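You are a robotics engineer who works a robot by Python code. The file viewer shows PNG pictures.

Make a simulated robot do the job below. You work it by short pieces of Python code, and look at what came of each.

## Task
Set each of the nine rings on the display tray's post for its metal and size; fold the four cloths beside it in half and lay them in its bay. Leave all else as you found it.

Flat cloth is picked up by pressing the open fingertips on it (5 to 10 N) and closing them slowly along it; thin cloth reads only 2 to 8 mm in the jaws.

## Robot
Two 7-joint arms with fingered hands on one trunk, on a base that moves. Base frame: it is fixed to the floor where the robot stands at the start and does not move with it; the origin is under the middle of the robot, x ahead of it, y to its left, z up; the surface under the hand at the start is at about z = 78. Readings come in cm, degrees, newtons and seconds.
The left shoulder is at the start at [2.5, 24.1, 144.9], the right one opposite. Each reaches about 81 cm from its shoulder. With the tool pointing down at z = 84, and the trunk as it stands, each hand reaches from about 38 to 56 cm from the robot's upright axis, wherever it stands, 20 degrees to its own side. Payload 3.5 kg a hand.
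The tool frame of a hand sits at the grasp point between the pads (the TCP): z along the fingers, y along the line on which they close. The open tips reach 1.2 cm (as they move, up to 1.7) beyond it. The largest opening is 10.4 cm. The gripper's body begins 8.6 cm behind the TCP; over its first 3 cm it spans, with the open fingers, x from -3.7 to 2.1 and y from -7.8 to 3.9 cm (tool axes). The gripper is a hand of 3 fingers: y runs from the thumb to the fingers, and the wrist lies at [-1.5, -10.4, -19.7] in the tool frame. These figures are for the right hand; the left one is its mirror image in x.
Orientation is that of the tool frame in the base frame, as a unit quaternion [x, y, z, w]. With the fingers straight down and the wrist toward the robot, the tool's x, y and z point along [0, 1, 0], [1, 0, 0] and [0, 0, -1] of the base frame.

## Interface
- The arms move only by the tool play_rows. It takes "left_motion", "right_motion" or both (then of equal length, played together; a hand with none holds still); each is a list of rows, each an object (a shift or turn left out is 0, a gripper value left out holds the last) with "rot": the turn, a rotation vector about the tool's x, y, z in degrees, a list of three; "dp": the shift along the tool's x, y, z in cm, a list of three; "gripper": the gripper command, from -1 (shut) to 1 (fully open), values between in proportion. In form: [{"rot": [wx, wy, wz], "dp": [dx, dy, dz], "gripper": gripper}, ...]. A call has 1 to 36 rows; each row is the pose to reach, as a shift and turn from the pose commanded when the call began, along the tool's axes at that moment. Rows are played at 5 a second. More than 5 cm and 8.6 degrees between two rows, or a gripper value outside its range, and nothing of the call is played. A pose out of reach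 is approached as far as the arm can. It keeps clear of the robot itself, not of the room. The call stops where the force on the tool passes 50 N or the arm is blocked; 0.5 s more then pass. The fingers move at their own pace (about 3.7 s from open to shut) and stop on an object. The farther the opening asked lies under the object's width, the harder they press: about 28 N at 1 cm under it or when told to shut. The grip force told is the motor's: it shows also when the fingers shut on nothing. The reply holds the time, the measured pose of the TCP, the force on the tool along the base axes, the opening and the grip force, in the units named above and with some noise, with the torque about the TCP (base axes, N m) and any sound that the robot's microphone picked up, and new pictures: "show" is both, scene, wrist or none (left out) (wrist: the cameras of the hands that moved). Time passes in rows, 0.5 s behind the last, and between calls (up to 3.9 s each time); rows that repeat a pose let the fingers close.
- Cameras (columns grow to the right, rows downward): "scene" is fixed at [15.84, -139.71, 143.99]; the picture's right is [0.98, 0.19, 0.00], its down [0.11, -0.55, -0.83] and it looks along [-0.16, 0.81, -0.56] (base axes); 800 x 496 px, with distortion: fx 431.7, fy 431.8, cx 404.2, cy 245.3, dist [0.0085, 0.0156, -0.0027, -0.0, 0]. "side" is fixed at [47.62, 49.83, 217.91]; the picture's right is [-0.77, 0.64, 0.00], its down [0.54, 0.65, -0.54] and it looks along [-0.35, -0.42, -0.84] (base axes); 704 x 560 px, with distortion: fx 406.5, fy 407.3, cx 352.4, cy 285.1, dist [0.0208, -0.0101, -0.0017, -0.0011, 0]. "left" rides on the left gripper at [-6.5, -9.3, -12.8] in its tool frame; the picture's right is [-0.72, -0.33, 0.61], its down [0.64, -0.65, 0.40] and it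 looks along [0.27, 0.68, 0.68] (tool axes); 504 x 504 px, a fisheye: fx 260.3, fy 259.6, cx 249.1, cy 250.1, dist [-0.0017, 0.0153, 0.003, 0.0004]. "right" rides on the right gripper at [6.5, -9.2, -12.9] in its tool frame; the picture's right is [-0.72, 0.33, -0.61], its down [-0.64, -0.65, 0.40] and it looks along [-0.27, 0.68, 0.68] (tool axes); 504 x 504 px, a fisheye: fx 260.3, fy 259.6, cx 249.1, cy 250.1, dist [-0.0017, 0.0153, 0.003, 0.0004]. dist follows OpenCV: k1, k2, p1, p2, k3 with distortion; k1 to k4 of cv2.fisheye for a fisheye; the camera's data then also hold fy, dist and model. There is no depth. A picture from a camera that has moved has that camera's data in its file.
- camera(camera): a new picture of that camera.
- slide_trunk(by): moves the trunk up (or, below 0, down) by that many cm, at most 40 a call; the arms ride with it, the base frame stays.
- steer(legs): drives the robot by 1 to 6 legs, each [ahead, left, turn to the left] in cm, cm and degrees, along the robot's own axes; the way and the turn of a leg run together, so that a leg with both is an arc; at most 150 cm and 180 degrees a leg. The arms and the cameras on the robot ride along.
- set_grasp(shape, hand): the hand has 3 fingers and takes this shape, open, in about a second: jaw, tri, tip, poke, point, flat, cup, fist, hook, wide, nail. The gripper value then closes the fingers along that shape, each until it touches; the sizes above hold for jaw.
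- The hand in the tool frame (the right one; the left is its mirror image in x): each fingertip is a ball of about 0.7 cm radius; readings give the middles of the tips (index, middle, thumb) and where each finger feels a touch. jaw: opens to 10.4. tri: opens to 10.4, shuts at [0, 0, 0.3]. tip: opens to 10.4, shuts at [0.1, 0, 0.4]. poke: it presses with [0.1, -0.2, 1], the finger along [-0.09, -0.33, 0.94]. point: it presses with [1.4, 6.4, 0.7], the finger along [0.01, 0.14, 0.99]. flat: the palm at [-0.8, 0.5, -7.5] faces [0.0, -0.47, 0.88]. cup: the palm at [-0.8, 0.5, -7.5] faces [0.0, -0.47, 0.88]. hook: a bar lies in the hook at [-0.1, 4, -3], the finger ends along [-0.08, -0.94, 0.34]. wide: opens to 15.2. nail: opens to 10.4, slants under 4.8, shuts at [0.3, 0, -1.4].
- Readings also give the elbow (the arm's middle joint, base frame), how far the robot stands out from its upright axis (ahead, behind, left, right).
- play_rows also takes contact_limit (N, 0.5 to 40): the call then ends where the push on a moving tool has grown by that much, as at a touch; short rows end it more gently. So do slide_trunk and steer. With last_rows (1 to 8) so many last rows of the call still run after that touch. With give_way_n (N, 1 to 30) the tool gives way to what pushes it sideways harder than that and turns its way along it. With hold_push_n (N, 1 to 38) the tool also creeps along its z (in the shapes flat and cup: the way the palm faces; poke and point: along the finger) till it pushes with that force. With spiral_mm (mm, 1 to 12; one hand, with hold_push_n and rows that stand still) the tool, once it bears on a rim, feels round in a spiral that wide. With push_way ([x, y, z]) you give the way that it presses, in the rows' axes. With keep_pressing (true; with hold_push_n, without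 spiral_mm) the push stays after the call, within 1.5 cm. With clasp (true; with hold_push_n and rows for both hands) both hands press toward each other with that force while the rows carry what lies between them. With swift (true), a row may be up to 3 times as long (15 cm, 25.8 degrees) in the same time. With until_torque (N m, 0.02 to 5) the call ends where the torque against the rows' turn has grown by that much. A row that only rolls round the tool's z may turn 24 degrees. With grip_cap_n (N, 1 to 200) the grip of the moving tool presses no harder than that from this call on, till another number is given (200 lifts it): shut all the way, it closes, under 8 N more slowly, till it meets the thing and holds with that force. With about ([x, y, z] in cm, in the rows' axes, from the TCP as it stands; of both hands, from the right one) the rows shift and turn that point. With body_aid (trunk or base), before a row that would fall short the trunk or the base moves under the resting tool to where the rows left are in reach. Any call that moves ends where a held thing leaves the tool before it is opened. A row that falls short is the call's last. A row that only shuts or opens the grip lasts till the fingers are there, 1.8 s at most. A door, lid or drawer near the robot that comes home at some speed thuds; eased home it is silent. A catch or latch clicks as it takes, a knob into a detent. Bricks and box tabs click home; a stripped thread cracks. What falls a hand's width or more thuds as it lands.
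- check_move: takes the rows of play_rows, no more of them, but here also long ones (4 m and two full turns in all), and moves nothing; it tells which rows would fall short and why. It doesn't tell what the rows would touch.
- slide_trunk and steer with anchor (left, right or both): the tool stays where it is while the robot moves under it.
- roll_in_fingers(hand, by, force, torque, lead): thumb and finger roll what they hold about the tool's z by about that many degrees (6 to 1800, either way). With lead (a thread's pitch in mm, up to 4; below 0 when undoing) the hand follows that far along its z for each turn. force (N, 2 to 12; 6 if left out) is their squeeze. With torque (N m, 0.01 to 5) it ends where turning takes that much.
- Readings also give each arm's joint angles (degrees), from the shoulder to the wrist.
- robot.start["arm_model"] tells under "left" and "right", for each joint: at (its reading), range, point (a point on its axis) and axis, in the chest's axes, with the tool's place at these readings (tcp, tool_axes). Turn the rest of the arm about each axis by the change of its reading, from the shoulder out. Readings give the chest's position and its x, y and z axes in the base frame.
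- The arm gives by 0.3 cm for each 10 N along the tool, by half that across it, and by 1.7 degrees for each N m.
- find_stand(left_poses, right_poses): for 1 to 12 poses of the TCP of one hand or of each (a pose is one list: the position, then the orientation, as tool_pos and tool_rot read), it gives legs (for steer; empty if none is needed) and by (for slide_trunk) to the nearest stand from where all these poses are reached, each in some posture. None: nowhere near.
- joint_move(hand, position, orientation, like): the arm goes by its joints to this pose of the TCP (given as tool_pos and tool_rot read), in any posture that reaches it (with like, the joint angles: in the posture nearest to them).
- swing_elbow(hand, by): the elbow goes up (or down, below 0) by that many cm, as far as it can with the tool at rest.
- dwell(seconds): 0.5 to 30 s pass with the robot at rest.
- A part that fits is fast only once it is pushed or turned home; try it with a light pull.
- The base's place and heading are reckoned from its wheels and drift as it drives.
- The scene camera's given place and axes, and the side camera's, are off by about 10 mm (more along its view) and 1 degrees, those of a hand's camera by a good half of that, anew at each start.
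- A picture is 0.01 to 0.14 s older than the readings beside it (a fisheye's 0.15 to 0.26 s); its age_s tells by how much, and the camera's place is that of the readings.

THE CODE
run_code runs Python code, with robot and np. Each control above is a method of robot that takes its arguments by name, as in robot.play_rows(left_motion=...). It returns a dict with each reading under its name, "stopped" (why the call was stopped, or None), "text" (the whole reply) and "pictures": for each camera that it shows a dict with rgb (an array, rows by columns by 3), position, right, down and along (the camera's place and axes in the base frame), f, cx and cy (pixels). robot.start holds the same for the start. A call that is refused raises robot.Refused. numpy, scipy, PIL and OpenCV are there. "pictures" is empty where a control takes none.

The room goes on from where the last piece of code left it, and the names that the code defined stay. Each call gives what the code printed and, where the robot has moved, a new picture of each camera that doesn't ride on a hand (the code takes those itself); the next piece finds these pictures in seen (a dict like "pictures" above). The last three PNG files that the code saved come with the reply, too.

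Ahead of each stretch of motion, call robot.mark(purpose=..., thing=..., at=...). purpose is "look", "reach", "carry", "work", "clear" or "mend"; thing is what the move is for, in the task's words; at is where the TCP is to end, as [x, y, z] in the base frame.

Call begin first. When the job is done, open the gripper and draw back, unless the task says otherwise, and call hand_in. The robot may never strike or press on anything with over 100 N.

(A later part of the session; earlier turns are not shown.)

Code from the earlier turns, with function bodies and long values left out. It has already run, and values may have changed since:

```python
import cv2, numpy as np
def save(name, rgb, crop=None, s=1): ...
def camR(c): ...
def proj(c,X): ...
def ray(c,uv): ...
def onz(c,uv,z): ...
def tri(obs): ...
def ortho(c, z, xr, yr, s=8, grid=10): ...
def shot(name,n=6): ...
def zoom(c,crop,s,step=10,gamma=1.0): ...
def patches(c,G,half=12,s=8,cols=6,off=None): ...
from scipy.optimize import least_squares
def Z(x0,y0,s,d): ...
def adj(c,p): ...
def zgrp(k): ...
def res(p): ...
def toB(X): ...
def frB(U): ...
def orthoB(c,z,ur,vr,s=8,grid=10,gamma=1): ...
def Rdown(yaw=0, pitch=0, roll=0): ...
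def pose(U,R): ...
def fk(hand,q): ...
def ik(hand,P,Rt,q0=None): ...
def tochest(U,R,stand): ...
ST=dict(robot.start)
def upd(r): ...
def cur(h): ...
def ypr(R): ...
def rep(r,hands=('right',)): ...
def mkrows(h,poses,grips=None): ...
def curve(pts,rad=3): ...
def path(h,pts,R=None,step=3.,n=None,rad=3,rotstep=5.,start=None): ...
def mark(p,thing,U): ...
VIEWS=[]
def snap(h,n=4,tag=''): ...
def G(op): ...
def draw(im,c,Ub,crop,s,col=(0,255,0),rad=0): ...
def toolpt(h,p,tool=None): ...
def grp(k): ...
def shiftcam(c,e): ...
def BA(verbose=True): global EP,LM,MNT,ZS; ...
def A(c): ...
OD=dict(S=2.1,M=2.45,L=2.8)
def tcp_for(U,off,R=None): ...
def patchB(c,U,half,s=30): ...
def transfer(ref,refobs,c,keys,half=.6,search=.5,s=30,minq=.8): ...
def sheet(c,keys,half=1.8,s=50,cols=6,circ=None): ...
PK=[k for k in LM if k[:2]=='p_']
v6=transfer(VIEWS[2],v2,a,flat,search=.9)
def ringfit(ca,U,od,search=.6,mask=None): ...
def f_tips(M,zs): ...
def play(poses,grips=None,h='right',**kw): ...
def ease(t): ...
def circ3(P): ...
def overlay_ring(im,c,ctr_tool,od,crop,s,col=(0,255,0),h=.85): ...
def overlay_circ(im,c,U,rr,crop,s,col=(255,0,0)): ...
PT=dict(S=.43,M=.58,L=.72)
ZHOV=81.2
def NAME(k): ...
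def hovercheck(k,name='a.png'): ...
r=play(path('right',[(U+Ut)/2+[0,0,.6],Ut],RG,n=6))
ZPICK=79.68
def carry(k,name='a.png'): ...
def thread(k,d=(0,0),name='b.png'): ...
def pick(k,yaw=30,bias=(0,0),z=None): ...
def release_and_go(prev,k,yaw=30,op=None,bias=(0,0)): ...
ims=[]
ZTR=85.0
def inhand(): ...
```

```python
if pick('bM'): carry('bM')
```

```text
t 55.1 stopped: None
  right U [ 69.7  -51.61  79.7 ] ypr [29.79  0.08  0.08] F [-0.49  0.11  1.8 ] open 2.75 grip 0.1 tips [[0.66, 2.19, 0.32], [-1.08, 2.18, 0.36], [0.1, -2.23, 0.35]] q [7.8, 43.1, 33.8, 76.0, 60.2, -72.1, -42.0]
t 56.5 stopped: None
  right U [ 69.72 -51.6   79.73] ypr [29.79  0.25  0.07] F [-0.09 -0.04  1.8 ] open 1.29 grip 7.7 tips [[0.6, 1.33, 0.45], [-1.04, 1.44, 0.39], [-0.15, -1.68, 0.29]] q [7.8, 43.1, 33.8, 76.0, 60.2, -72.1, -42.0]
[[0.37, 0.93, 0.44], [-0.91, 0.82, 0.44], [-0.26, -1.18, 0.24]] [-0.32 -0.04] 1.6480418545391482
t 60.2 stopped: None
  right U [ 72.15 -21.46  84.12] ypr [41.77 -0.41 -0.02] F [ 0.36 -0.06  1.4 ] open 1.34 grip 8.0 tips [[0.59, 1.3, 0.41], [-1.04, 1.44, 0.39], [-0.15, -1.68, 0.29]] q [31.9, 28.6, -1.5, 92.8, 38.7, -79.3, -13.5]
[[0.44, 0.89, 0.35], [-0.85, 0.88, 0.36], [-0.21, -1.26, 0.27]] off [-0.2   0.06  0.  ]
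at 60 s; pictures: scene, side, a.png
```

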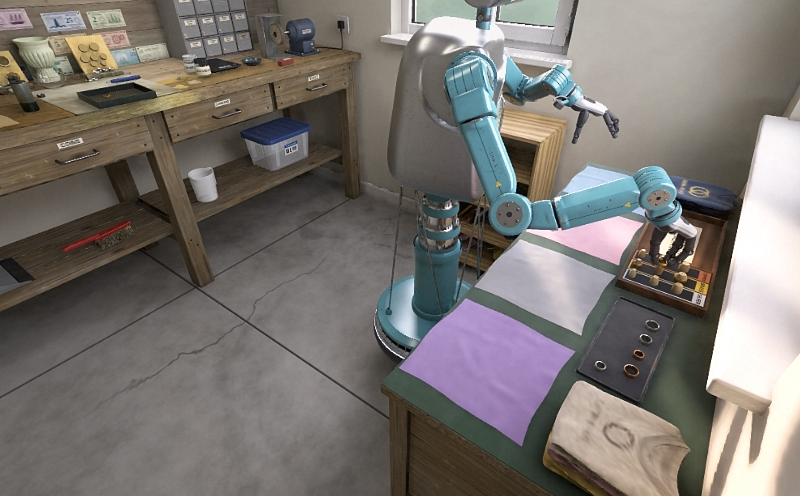

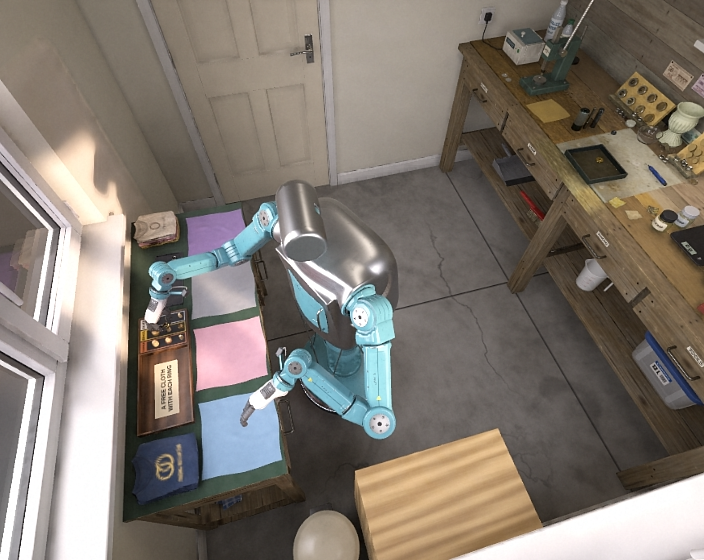

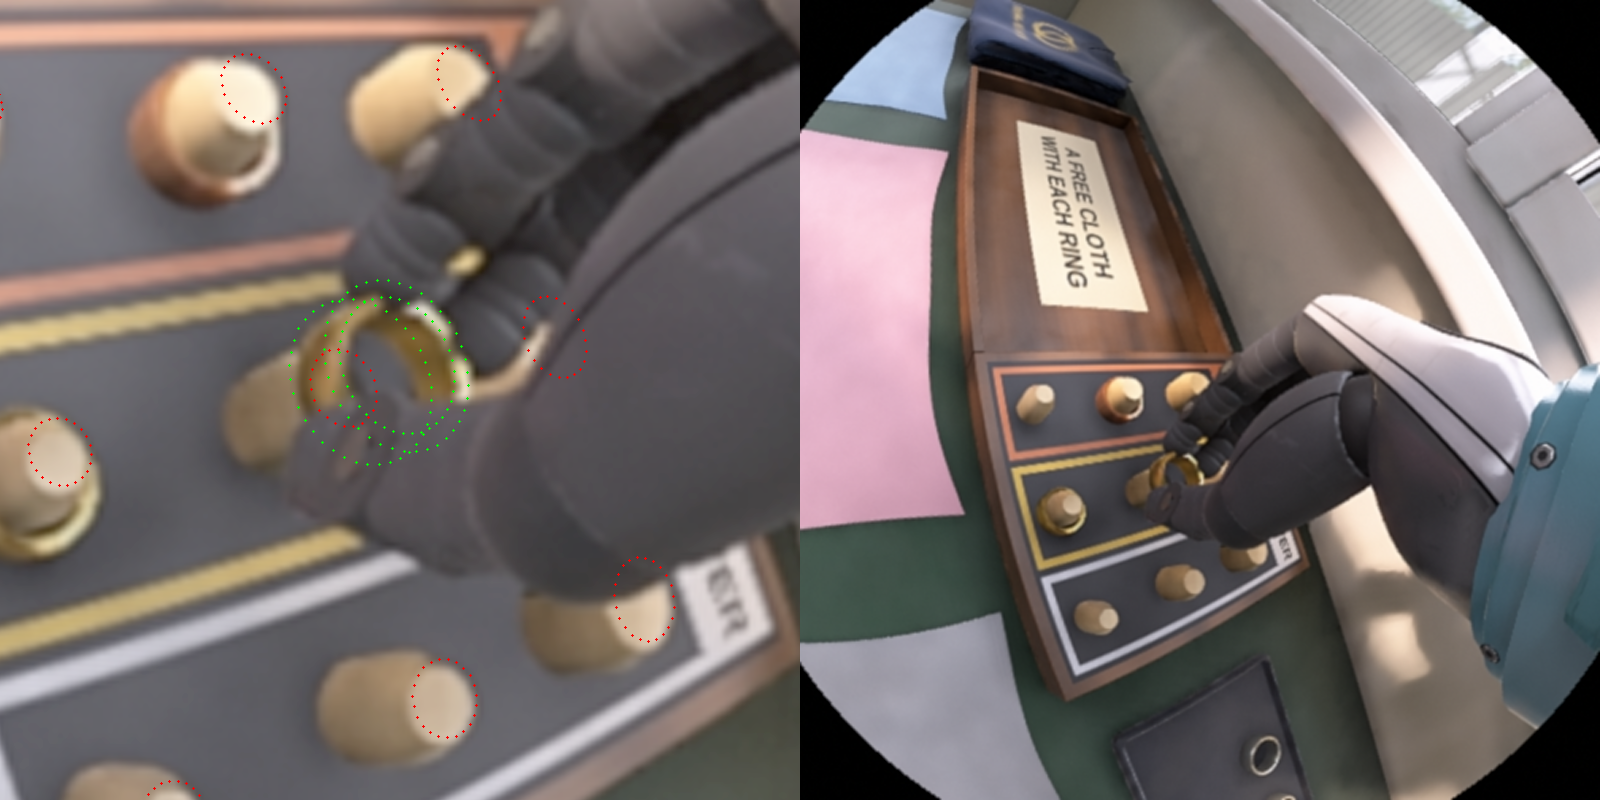

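```python
if thread('bM',d=(-.04,-.1)):
    release_and_go('bM','sS',yaw=24); hovercheck('sS')
```

```text
t 61.9 stopped: None
  right U [ 72.27 -21.32  81.79] ypr [42.18  0.16 -0.03] F [0.59 0.15 1.5 ] open 1.36 grip 8.1 tips [[0.59, 1.3, 0.41], [-1.04, 1.44, 0.39], [-0.15, -1.68, 0.29]] q [30.3, 27.8, -1.9, 90.2, 38.6, -75.1, -15.7]
[[0.39, 0.9, 0.3], [-0.93, 0.99, 0.37], [-0.22, -1.12, 0.33]]
t 67.4 stopped: None
  right U [ 69.4  -56.63  81.06] ypr [24.04 -0.08  0.24] F [ 0.51 -0.65  1.5 ] open 2.43 grip 0.1 tips [[0.5, 1.99, 0.45], [-1.22, 2.01, 0.31], [-0.07, -2.07, 0.3]] q [6.4, 46.5, 38.6, 71.4, 61.2, -72.3, -41.9]
ring seen vs map [-0.09  0.02  0.  ] 1.04 map in tool [-0.23  0.19  1.68]
at 67 s; pictures: scene, side, b.png, a.png
```

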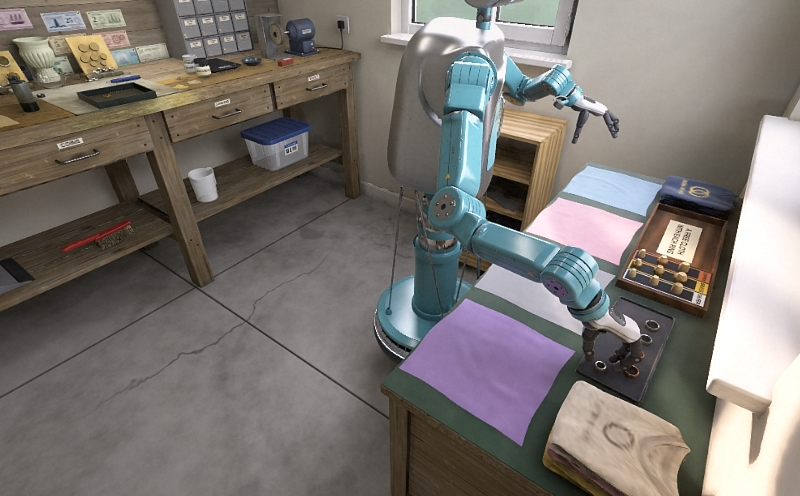

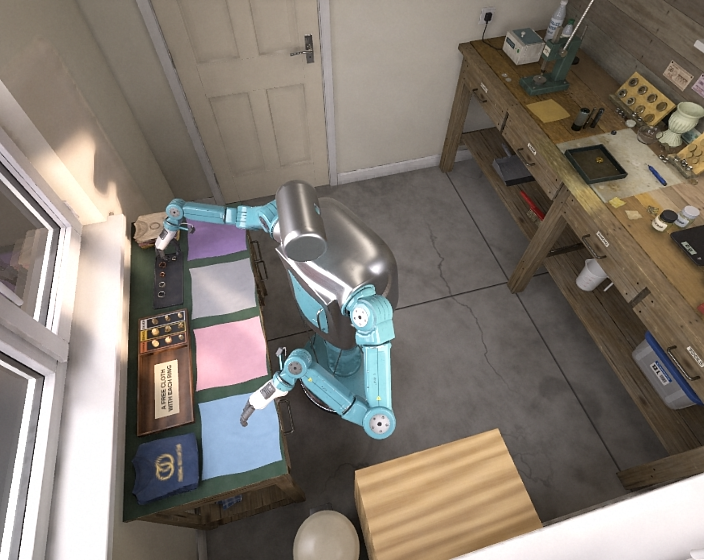

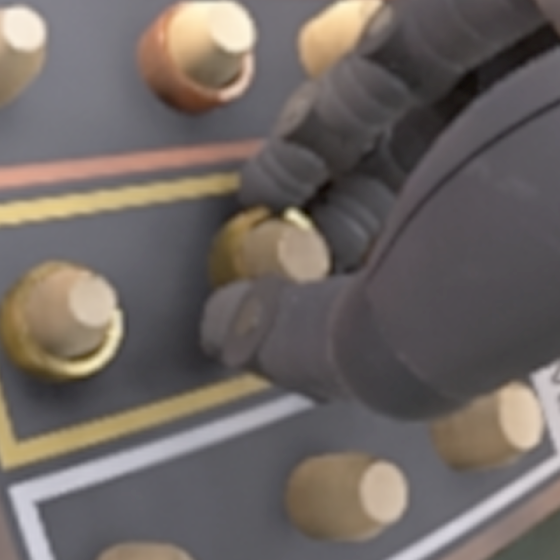

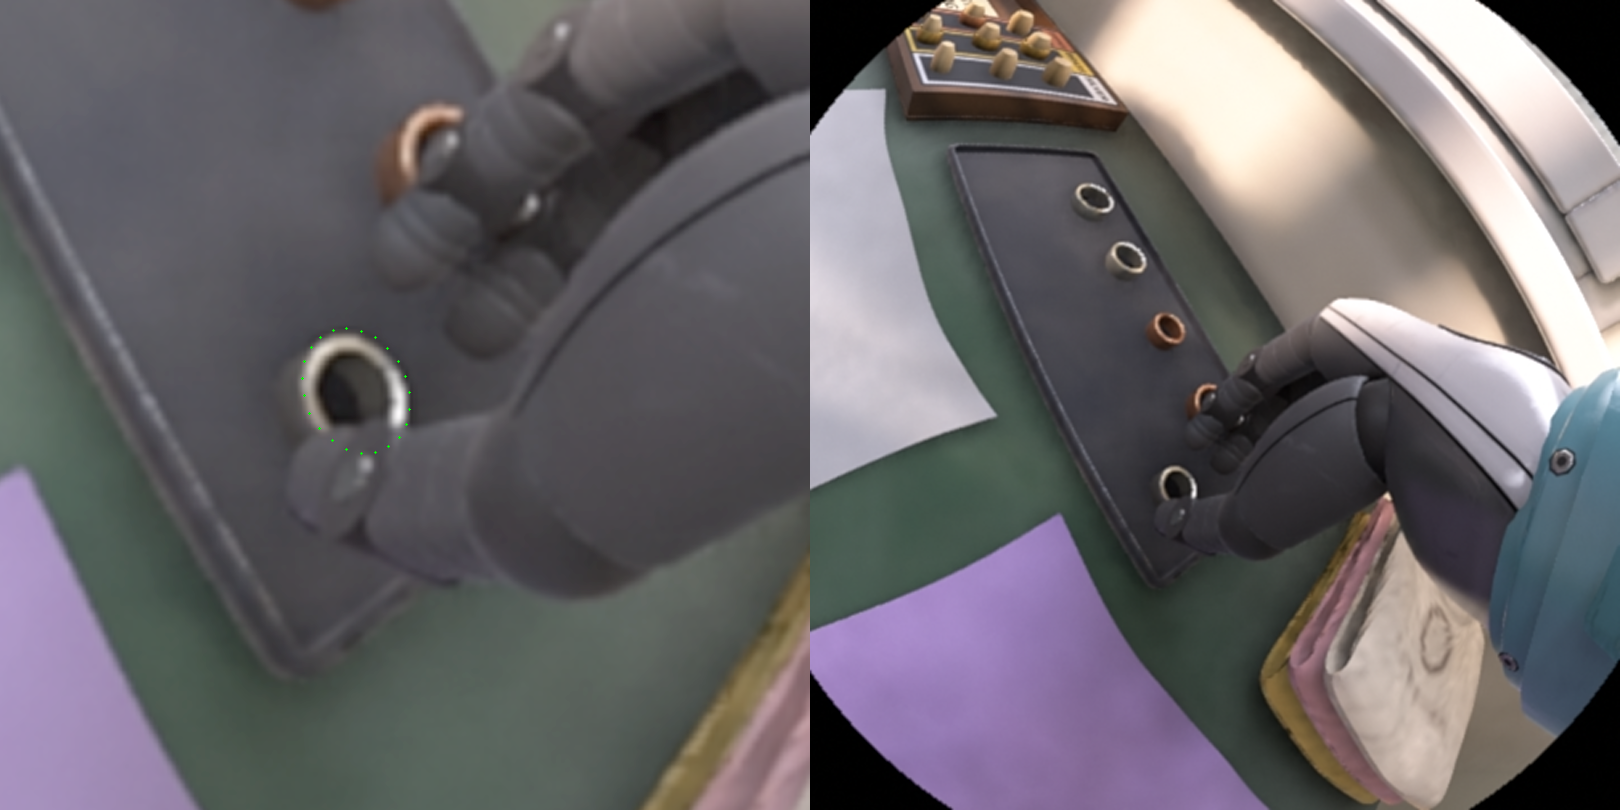

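```python
LM['r_sS'][0]-=.05
if pick('sS',yaw=24): carry('sS')
```

```text
t 68.6 stopped: None
  right U [ 69.53 -56.56  79.74] ypr [24.04 -0.    0.32] F [0.19 0.31 1.  ] open 2.43 grip 0.0 tips [[0.5, 1.99, 0.45], [-1.22, 2.01, 0.31], [-0.07, -2.07, 0.3]] q [7.2, 45.8, 37.6, 69.3, 61.0, -70.7, -43.5]
t 69.9 stopped: None
  right U [ 69.54 -56.57  79.74] ypr [24.04 -0.    0.32] F [0.32 0.26 1.3 ] open 1.45 grip 7.8 tips [[0.63, 1.45, 0.41], [-1.08, 1.21, 0.48], [0.01, -1.28, 0.17]] q [7.2, 45.8, 37.6, 69.4, 61.0, -70.7, -43.4]
[[0.36, 1.08, 0.37], [-0.81, 0.85, 0.37], [0.02, -0.71, 0.37]] [-0.06  0.17] 1.4536643624839087
t 73.4 stopped: stopped in row 17 (right hand): the held thing left the tool; the commanded pose is now the measured one
  right U [ 67.67 -26.17  84.06] ypr [41.6  -0.55 -0.41] F [ 0.22 -0.01  0.9 ] open 0.32 grip 0.1 tips [[0.6, 1.09, 0.41], [-1.05, 0.95, 0.36], [0.08, -0.78, 0.31]] q [19.3, 32.8, 6.5, 105.3, 43.0, -81.3, -13.0]
None off [-0.2   0.06  0.  ]
at 73 s; pictures: scene, side, a.png
```

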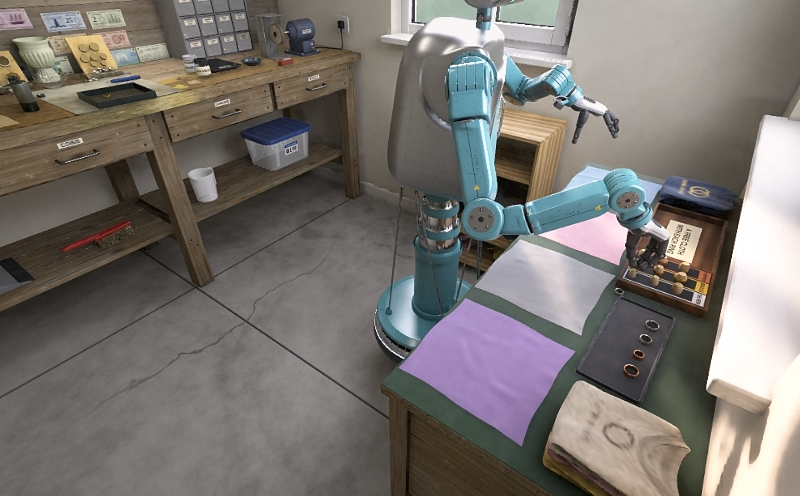

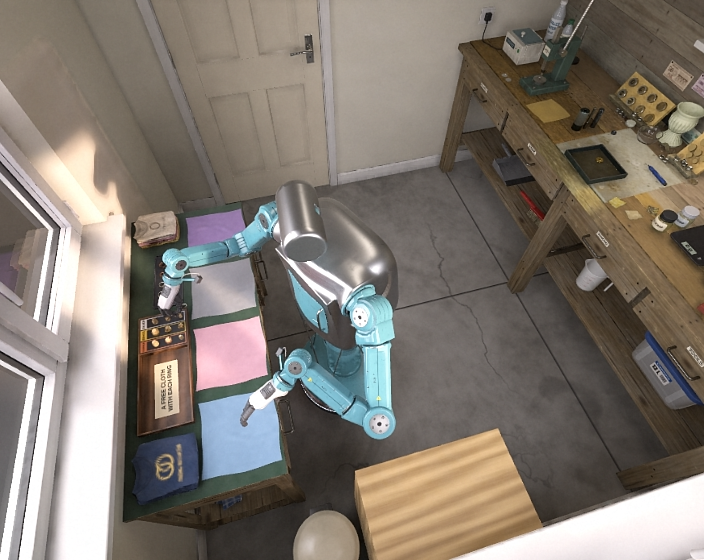

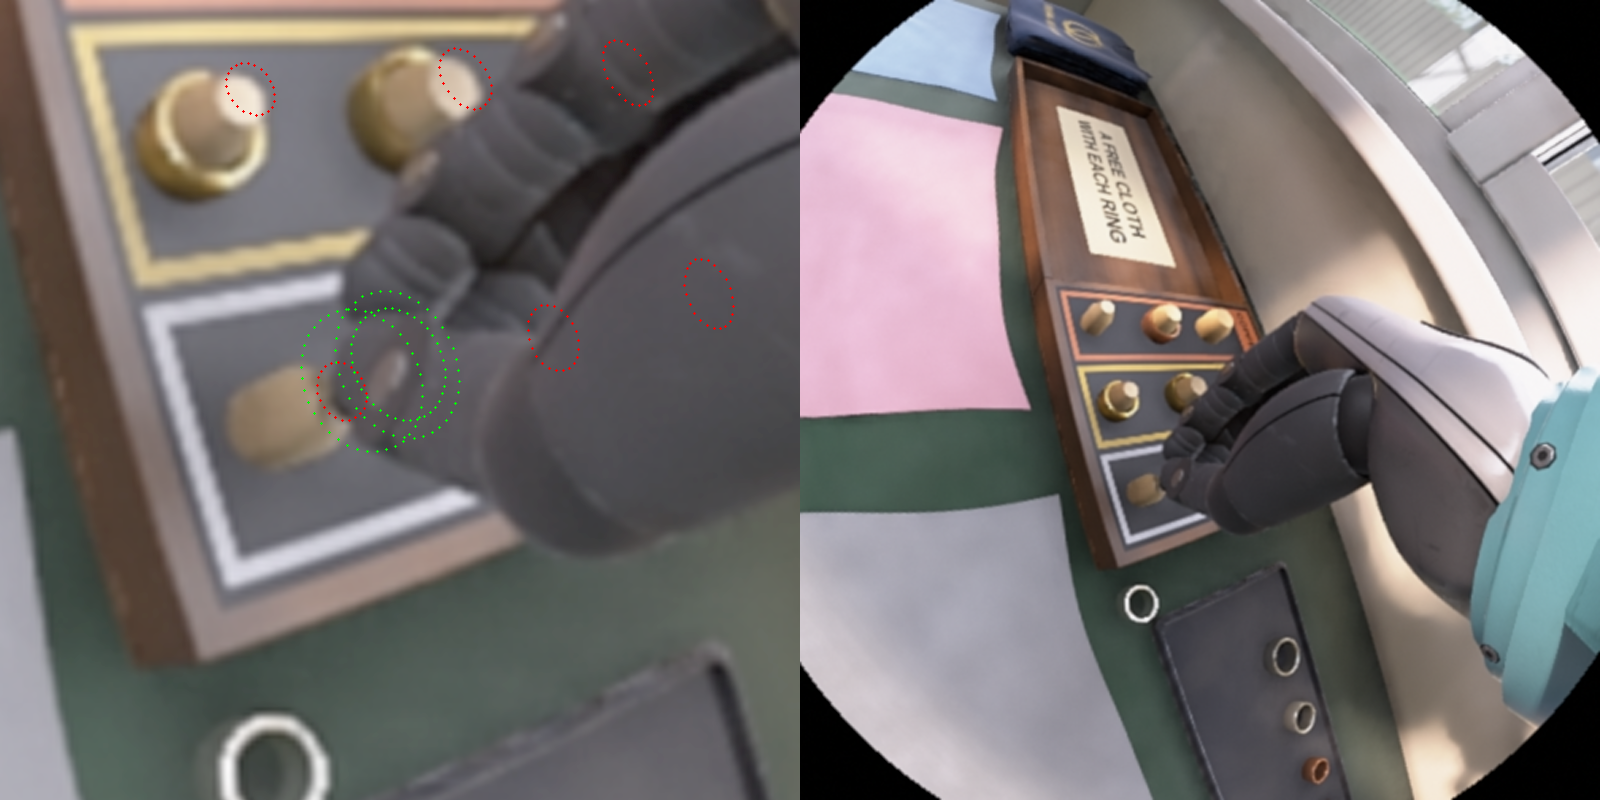

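```python
print(r['text'][-300:] if 'sound' in r['text'] else 'no sound')
a=snap('right',tag='dropped'); sc=shot('scene',6); sc['name']='scene'
# check this picture's pose against the landmarks (it may lag the readings)
fk_=[k for k in LM if k[:2] in('f_','ca','pk','gr')]
def relocate(a,keys=None,search=.6):
    ob=transfer(VIEWS[6],v6,a,keys or fk_,search=search,minq=.85)
    X=frB(np.array([LM[k] for k in ob])); uv=np.array(list(ob.values()))
    s=least_squares(lambda p:np.r_[((proj(adj(A(a),p),X)-uv)/.3).ravel(),p/[.3,.3,.3,.4,.4,.4]],np.zeros(6),loss='soft_l1')
    print('relocate',len(ob),s.x,'rms',np.sqrt(((proj(adj(A(a),s.x),X)-uv)**2).mean()).round(2)); return adj(A(a),s.x)
ca=relocate(a)
C,q=ringfit(ca,[66.2,-31.6,79.08],2.1,search=.9); print(C,q)
C2,q=ringfit(A(sc),[66.2,-31.6,79.08],2.1,search=.9); print(C2,q)
save('a.png',np.hstack([orthoB(ca,z,(61,74),(-38,-26),42,grid=1,gamma=.7) for z in (78.25,79.05,80.4)]))
save('b.png',zoom(sc,(595,265,655,315),12,gamma=.7))
```

```text
no sound
relocate 11 [ 0.02 -0.19 -0.17  0.12 -0.3  -0.08] rms 0.62
[ 66.78 -31.77  79.08] 1.3994705217626795
[ 66.86 -32.    79.08] 0.81513463699826
at 73 s; pictures: a.png, b.png
```

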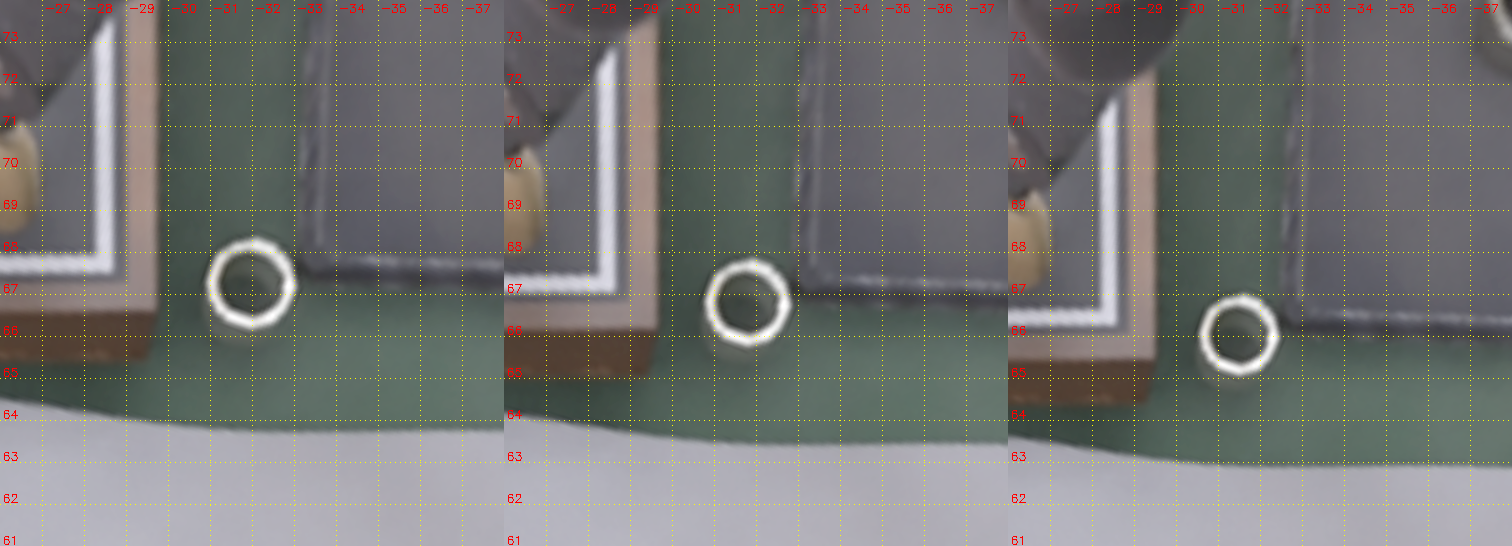

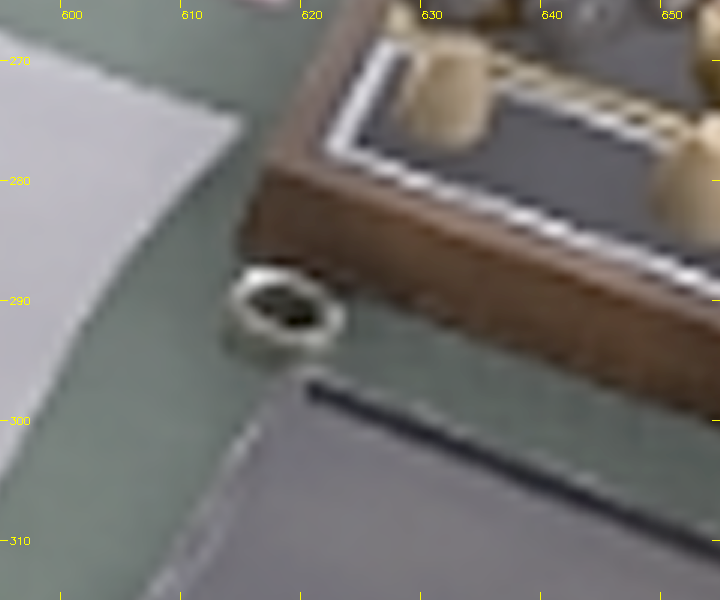

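```python
LM['r_sS']=np.array([66.8,-31.8,79.08]); R8=Rdown(7)
Ut=tcp_for([66.8,-31.8,81.0],[.08,0,0],R8)
mark('mend',NAME('sS'),[*Ut[:2],79.4])
r=play(path('right',[[Ut[0],Ut[1],85.0]],R8,n=9)); rep(r)
r=upd(robot.set_grasp(shape='tip',hand='right')); rep(r)
pp=path('right',[Ut],R8,n=11)
r=play(pp,[G(2.7)]*11); rep(r); hovercheck('sS')
sc=shot('scene',6); sc['name']='scene'; save('b.png',zoom(sc,(585,245,665,315),10,gamma=.6))
```

```text
t 75.6 stopped: None
  right U [ 66.79 -31.87  85.  ] ypr [7.21 0.11 0.34] F [0.11 0.49 1.1 ] open 0.0 grip 3.4 tips [[0.66, 0.52, 0.4], [-1.13, 0.33, 0.39], [0.0, -0.42, 0.31]] q [12.4, 27.9, 13.8, 116.4, 20.9, -87.6, 15.3]
t 76.5 stopped: None
  right U [ 66.78 -31.87  84.99] ypr [7.37 0.14 0.18] F [0.25 0.66 1.2 ] open 9.62 grip 0.2 tips [[0.07, 5.63, 0.33], [-0.93, -0.48, -4.51], [0.14, -5.61, 0.33]] q [12.4, 27.9, 13.8, 116.3, 20.9, -87.6, 15.2]
t 80.3 stopped: None
  right U [ 66.82 -31.87  81.  ] ypr [ 6.7  -0.02  0.16] F [0.2  0.53 1.7 ] open 2.72 grip 0.1 tips [[0.03, 1.87, 0.43], [-0.82, -0.41, -4.75], [-0.01, -2.18, 0.32]] q [9.4, 25.8, 12.8, 112.2, 18.4, -80.3, 14.7]
ring seen vs map [-0.09 -0.06  0.  ] 1.03 map in tool [ 0.07 -0.01  1.92]
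at 80 s; pictures: scene, side, a.png, b.png
```

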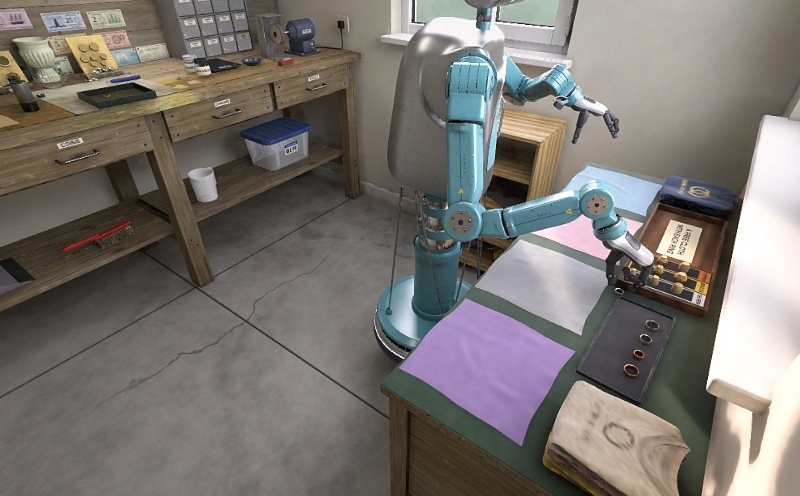

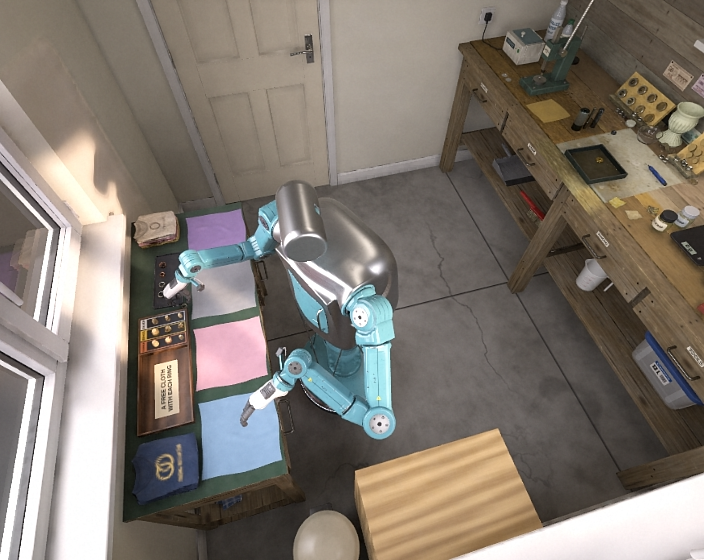

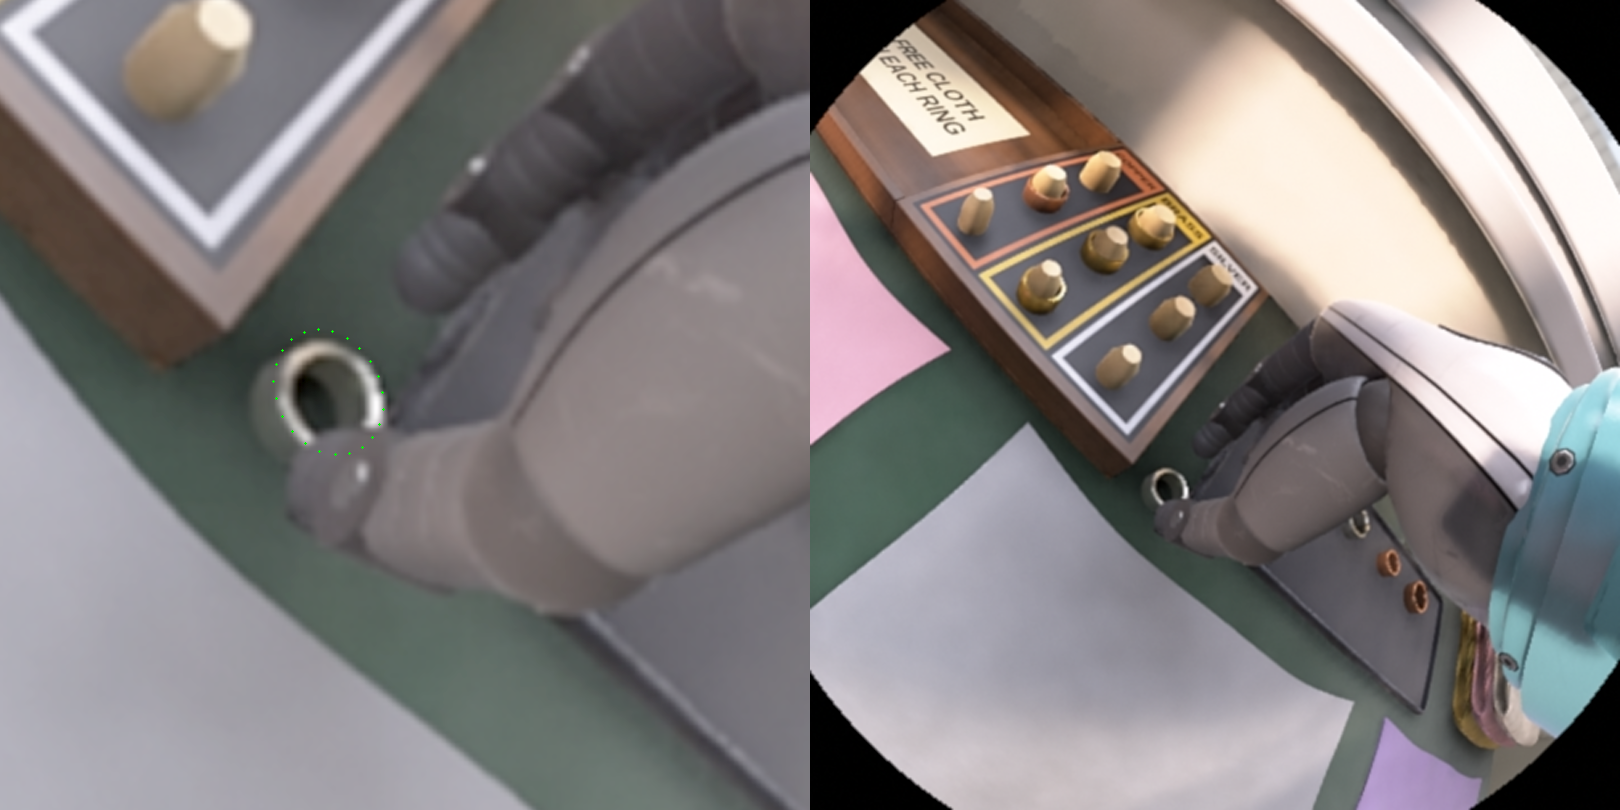

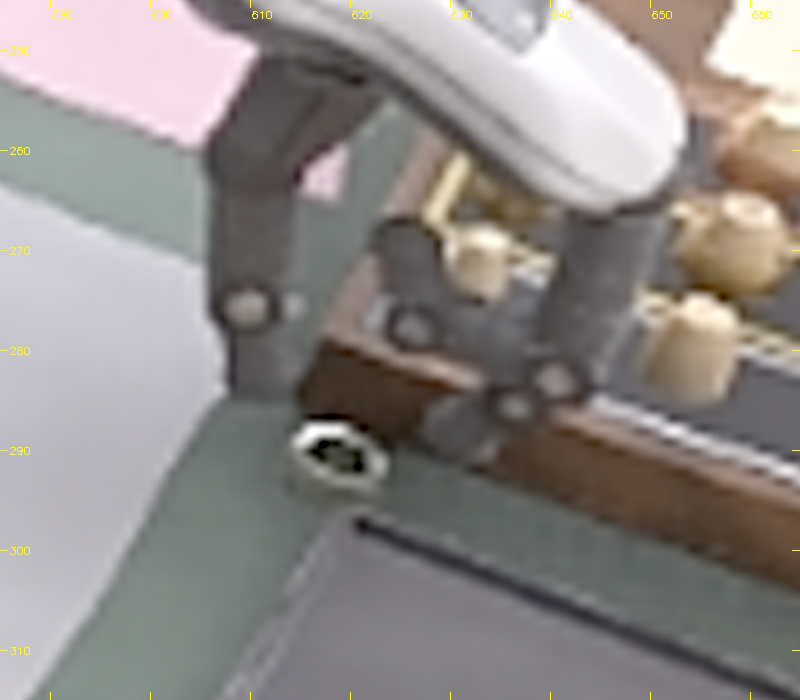

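```python
LM['r_sS']=np.array([66.72,-31.85,79.08])
Ut=tcp_for([66.72,-31.85,0],[.03,-.05,0],R8)
r=play([(np.r_[Ut[:2],z],R8) for z in (80.6,80.15,79.8,79.55,79.4,79.25,79.1,78.95)],contact_limit=3); rep(r); print(r.get('right_touch'))
if cur('right')[0][2]<79.65:
    r=upd(robot.play_rows(right_motion=[dict(gripper=-1)]*3,grip_cap_n=5,hold_push_n=2.5)); rep(r); print(r.get('right_touch'))
a=snap('right',tag='grip sS'); crop=(185,245,305,365); im=zoom(a,crop,6,gamma=.6,step=0); overlay_ring(im,a,[.03,0,.3],2.1,crop,6); save('a.png',im)
```

```text
t 82.6 stopped: stopped in row 8 (right hand): the force on the tool changed by as much as was asked; the commanded pose now lies on the row's line, as far along as the tool got
  right U [ 66.81 -31.91  79.23] ypr [ 6.79 -0.18 -0.44] F [-0.12  0.27  2.2 ] open 2.77 grip 0.0 tips [[0.03, 1.87, 0.43], [-0.82, -0.41, -4.75], [-0.01, -2.18, 0.32]] q [8.6, 25.0, 11.8, 110.0, 17.0, -77.4, 14.4]
[[0.3, 2.13, 1.17], None, None]
t 84.3 stopped: None
  right U [ 66.81 -31.92  79.25] ypr [ 6.7  -0.25 -0.53] F [-0.16  0.36  2.3 ] open 1.55 grip 5.1 tips [[-0.07, 1.48, 0.37], [-0.91, -0.27, -5.52], [-0.07, -1.56, 0.32]] q [8.6, 25.1, 11.8, 110.1, 17.0, -77.5, 14.4]
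[[0.07, 1.07, 0.51], None, [0.08, -0.88, 0.27]]
at 84 s; pictures: scene, side, a.png
```

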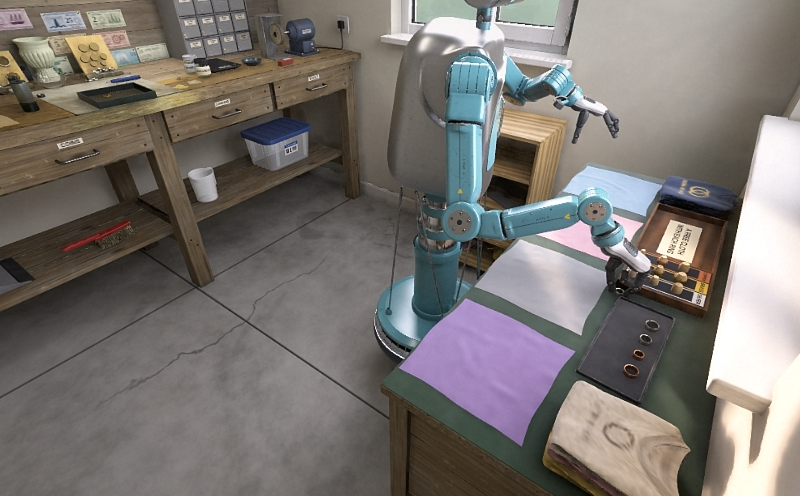

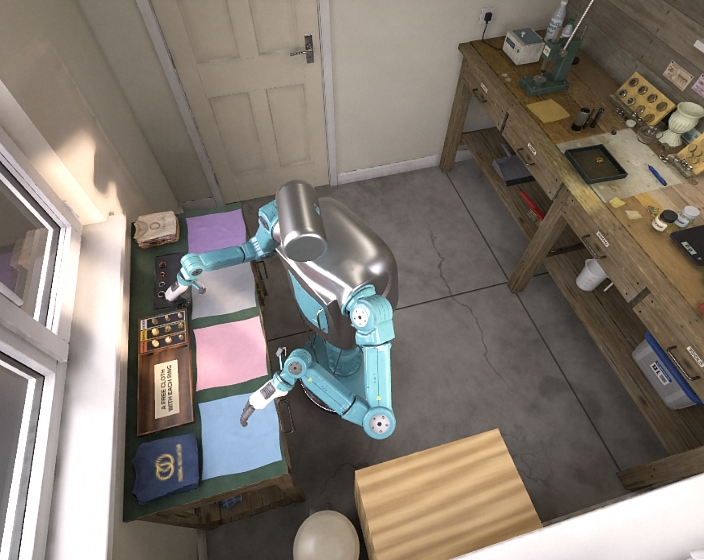

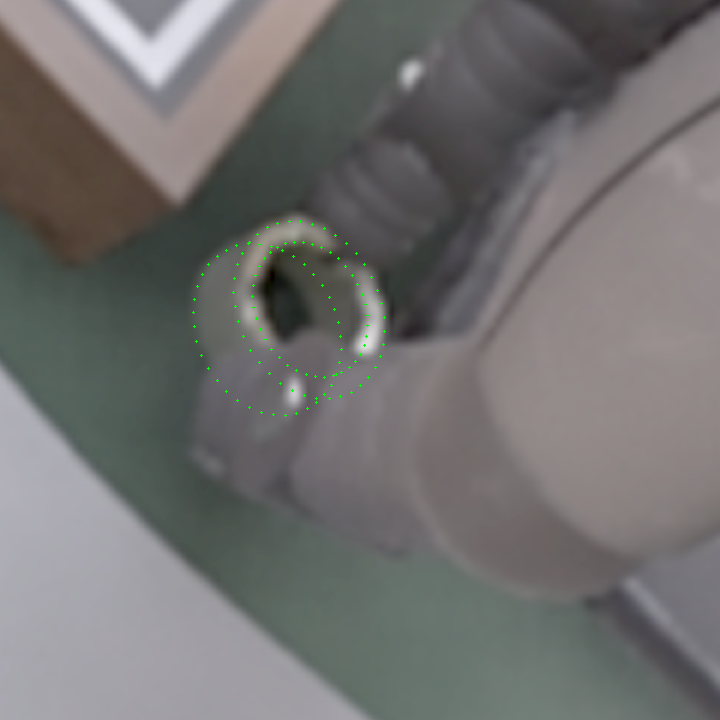

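```python
RP=Rdown(32)
def inhand(): return np.array([.03,.03,0])
U,R=cur('right'); Up=tcp_for([*LM['p_sS'][:2],84.15],inhand(),RP)
mark('mend',NAME('sS'),[*Up[:2],81.8])
r=play(path('right',[[U[0],U[1],84.5],Up+[0,0,.2],Up],RP,n=12,rad=1.6)); rep(r); print(r.get('right_touch'))
def overcheck(k,name='a.png'):
    a=snap('right',tag='over '+k); off=inhand()
    crop=(160,225,320,385); im=zoom(a,crop,5,gamma=.7,step=0); overlay_ring(im,a,[off[0],off[1],.3],OD[k[1]],crop,5)
    for kk in PK: overlay_circ(im,a,LM[kk],PT[kk[3]],crop,5)
    save(name,np.hstack([im,zoom(a,crop,5,gamma=.7,step=0)]))
overcheck('sS')
```

```text
t 87.0 stopped: None
  right U [ 67.63 -26.37  84.17] ypr [32.23  0.28  0.55] F [ 0.13 -0.05  1.2 ] open 1.41 grip 3.0 tips [[-0.07, 1.48, 0.37], [-0.75, -0.27, -5.38], [-0.07, -1.56, 0.32]] q [17.5, 32.1, 6.5, 108.5, 37.1, -80.6, -2.5]
[[0.06, 0.99, 0.47], None, [0.0, -0.86, 0.31]]
at 87 s; pictures: scene, side, a.png
```

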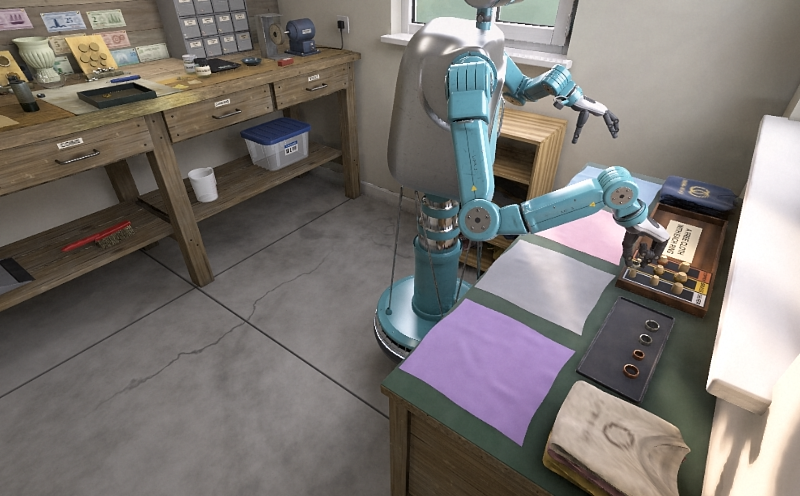

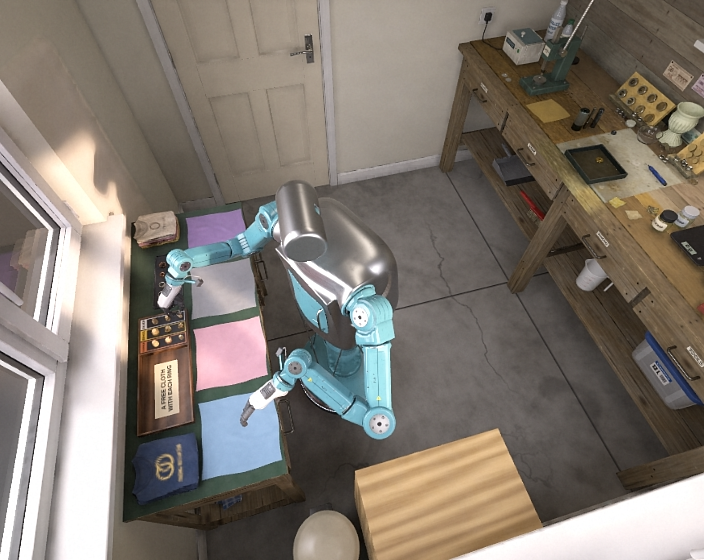

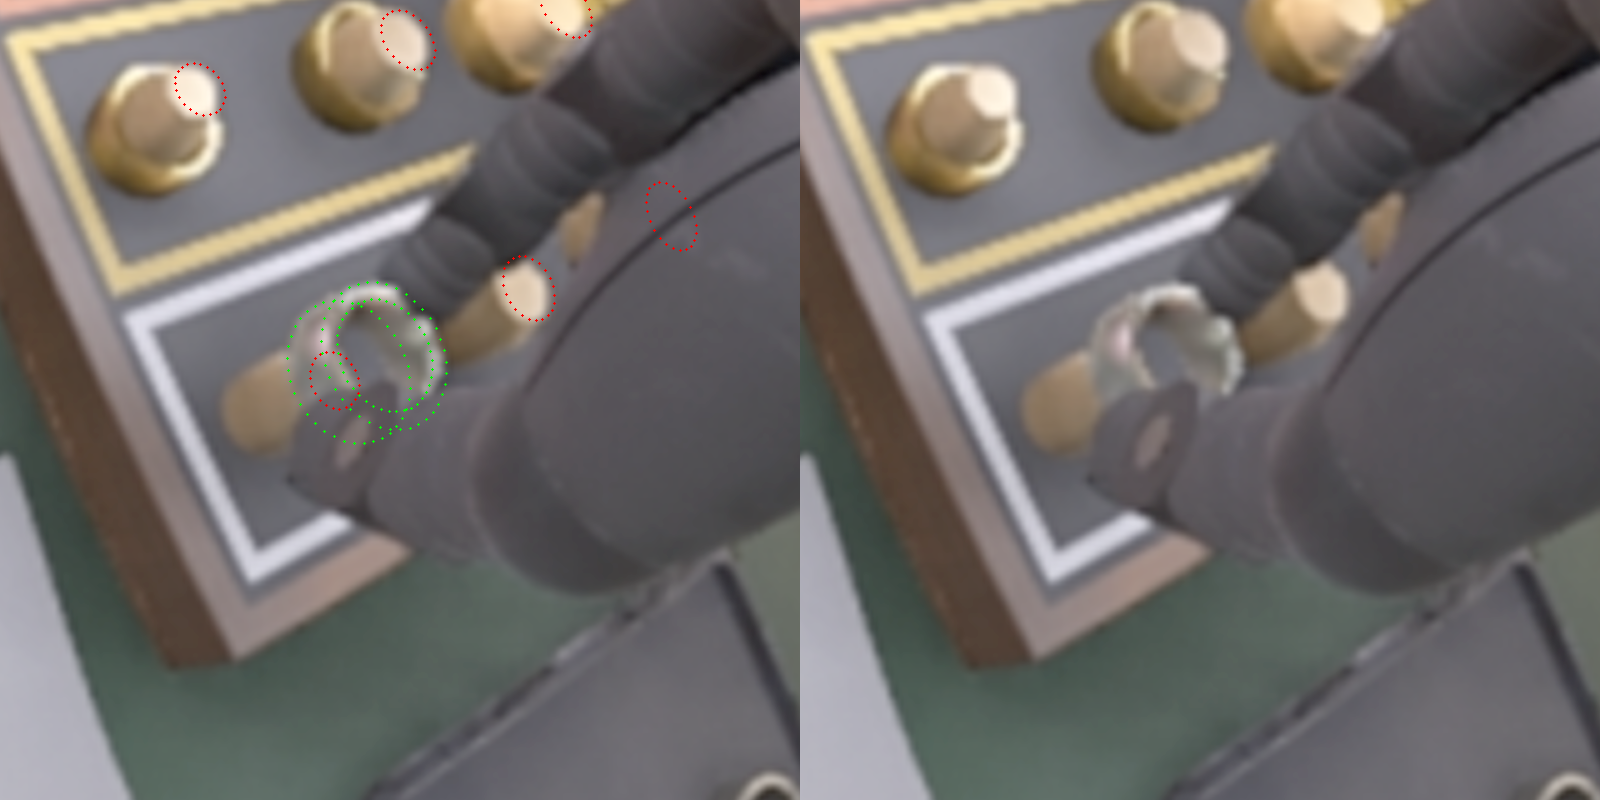

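```python
def release_and_go(prev,k,yaw=40,op=None):
    R=Rdown(yaw); U,Rc=cur('right')
    mark('clear',NAME(prev),[U[0],U[1],ZTR])
    r=upd(robot.play_rows(right_motion=[dict(gripper=G(OD[prev[1]]+.35))]))
    U,Rc=cur('right')
    Ut=tcp_for([*LM['r_'+k][:2],ZHOV],[.02,.08,0],R)
    mark('reach',NAME(k),[*Ut[:2],ZPICK])
    d=np.linalg.norm(Ut[:2]-U[:2]); n=int(np.ceil((d+7)*1.875/4.2))
    pp=path('right',[[U[0],U[1],ZTR],[Ut[0],Ut[1],ZTR],Ut],R,n=n,rad=2.2)
    g=[G(op or OD[k[1]]+.5) if (p[0][2]>84.3 or i>n/2) else None for i,p in enumerate(pp)]
    r=play(pp,g); rep(r); return r
def pick(k,yaw=40):
    R=Rdown(yaw); U,_=cur('right')
    Ut=tcp_for([*LM['r_'+k][:2],79.6],[.02,.08,0],R)
    mark('reach',NAME(k),Ut)
    r=play([(np.r_[Ut[:2],zz],R) for zz in (80.8,80.35,79.95,79.7,79.55,79.45)],contact_limit=3); rep(r); print(r.get('right_touch'))
    if cur('right')[0][2]>79.75: print('STOPPED HIGH'); return False
    r=upd(robot.play_rows(right_motion=[dict(gripper=-1)]*3,grip_cap_n=5,hold_push_n=2.5)); rep(r); t=r.get('right_touch'); print(t)
    tp=np.array(ST['right_fingertips']); w=tp[0,1]-tp[2,1]
    ok=t is not None and t[0] is not None and t[2] is not None and abs(w-(OD[k[1]]+.92))<.3
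    if not ok: print('GRIP DOUBTFUL',w)
    return ok
def carry(k):
    U,R=cur('right'); Up=tcp_for([*LM['p_'+k][:2],84.2],inhand(),RP)
    mark('carry',NAME(k),[*Up[:2],81.8])
    d=np.linalg.norm(Up[:2]-U[:2]); n=int(np.ceil((d+5)*1.875/3.6))
    r=play(path('right',[[U[0],U[1],ZTR],[Up[0],Up[1],ZTR],Up],RP,n=n,rad=3)); rep(r); print(r.get('right_touch'))
    overcheck(k)
if thread('sS'):
    release_and_go('sS','sL'); hovercheck('sL')
RP=Rdown(40)
```

```text
t 88.7 stopped: None
  right U [ 67.83 -26.41  81.77] ypr [32.31 -0.1  -0.24] F [ 0.36 -0.06  1.4 ] open 1.41 grip 2.9 tips [[-0.07, 1.48, 0.37], [-0.75, -0.27, -5.38], [-0.07, -1.56, 0.32]] q [16.3, 31.2, 5.2, 105.8, 35.3, -77.0, -3.9]
[[0.09, 0.95, 0.41], None, [0.02, -0.86, 0.34]]
t 92.5 stopped: None
  right U [ 75.06 -39.61  81.18] ypr [39.73 -0.02 -0.16] F [-0.03  0.31  1.5 ] open 3.3 grip 0.1 tips [[-0.07, 2.37, 0.44], [-0.9, -0.34, -4.67], [0.05, -2.5, 0.33]] q [25.3, 42.1, 12.7, 74.1, 56.8, -72.0, -37.3]
ring seen vs map [-0.06  0.    0.  ] 0.96 map in tool [0.06 0.18 1.8 ]
at 93 s; pictures: scene, side, b.png, a.png
```

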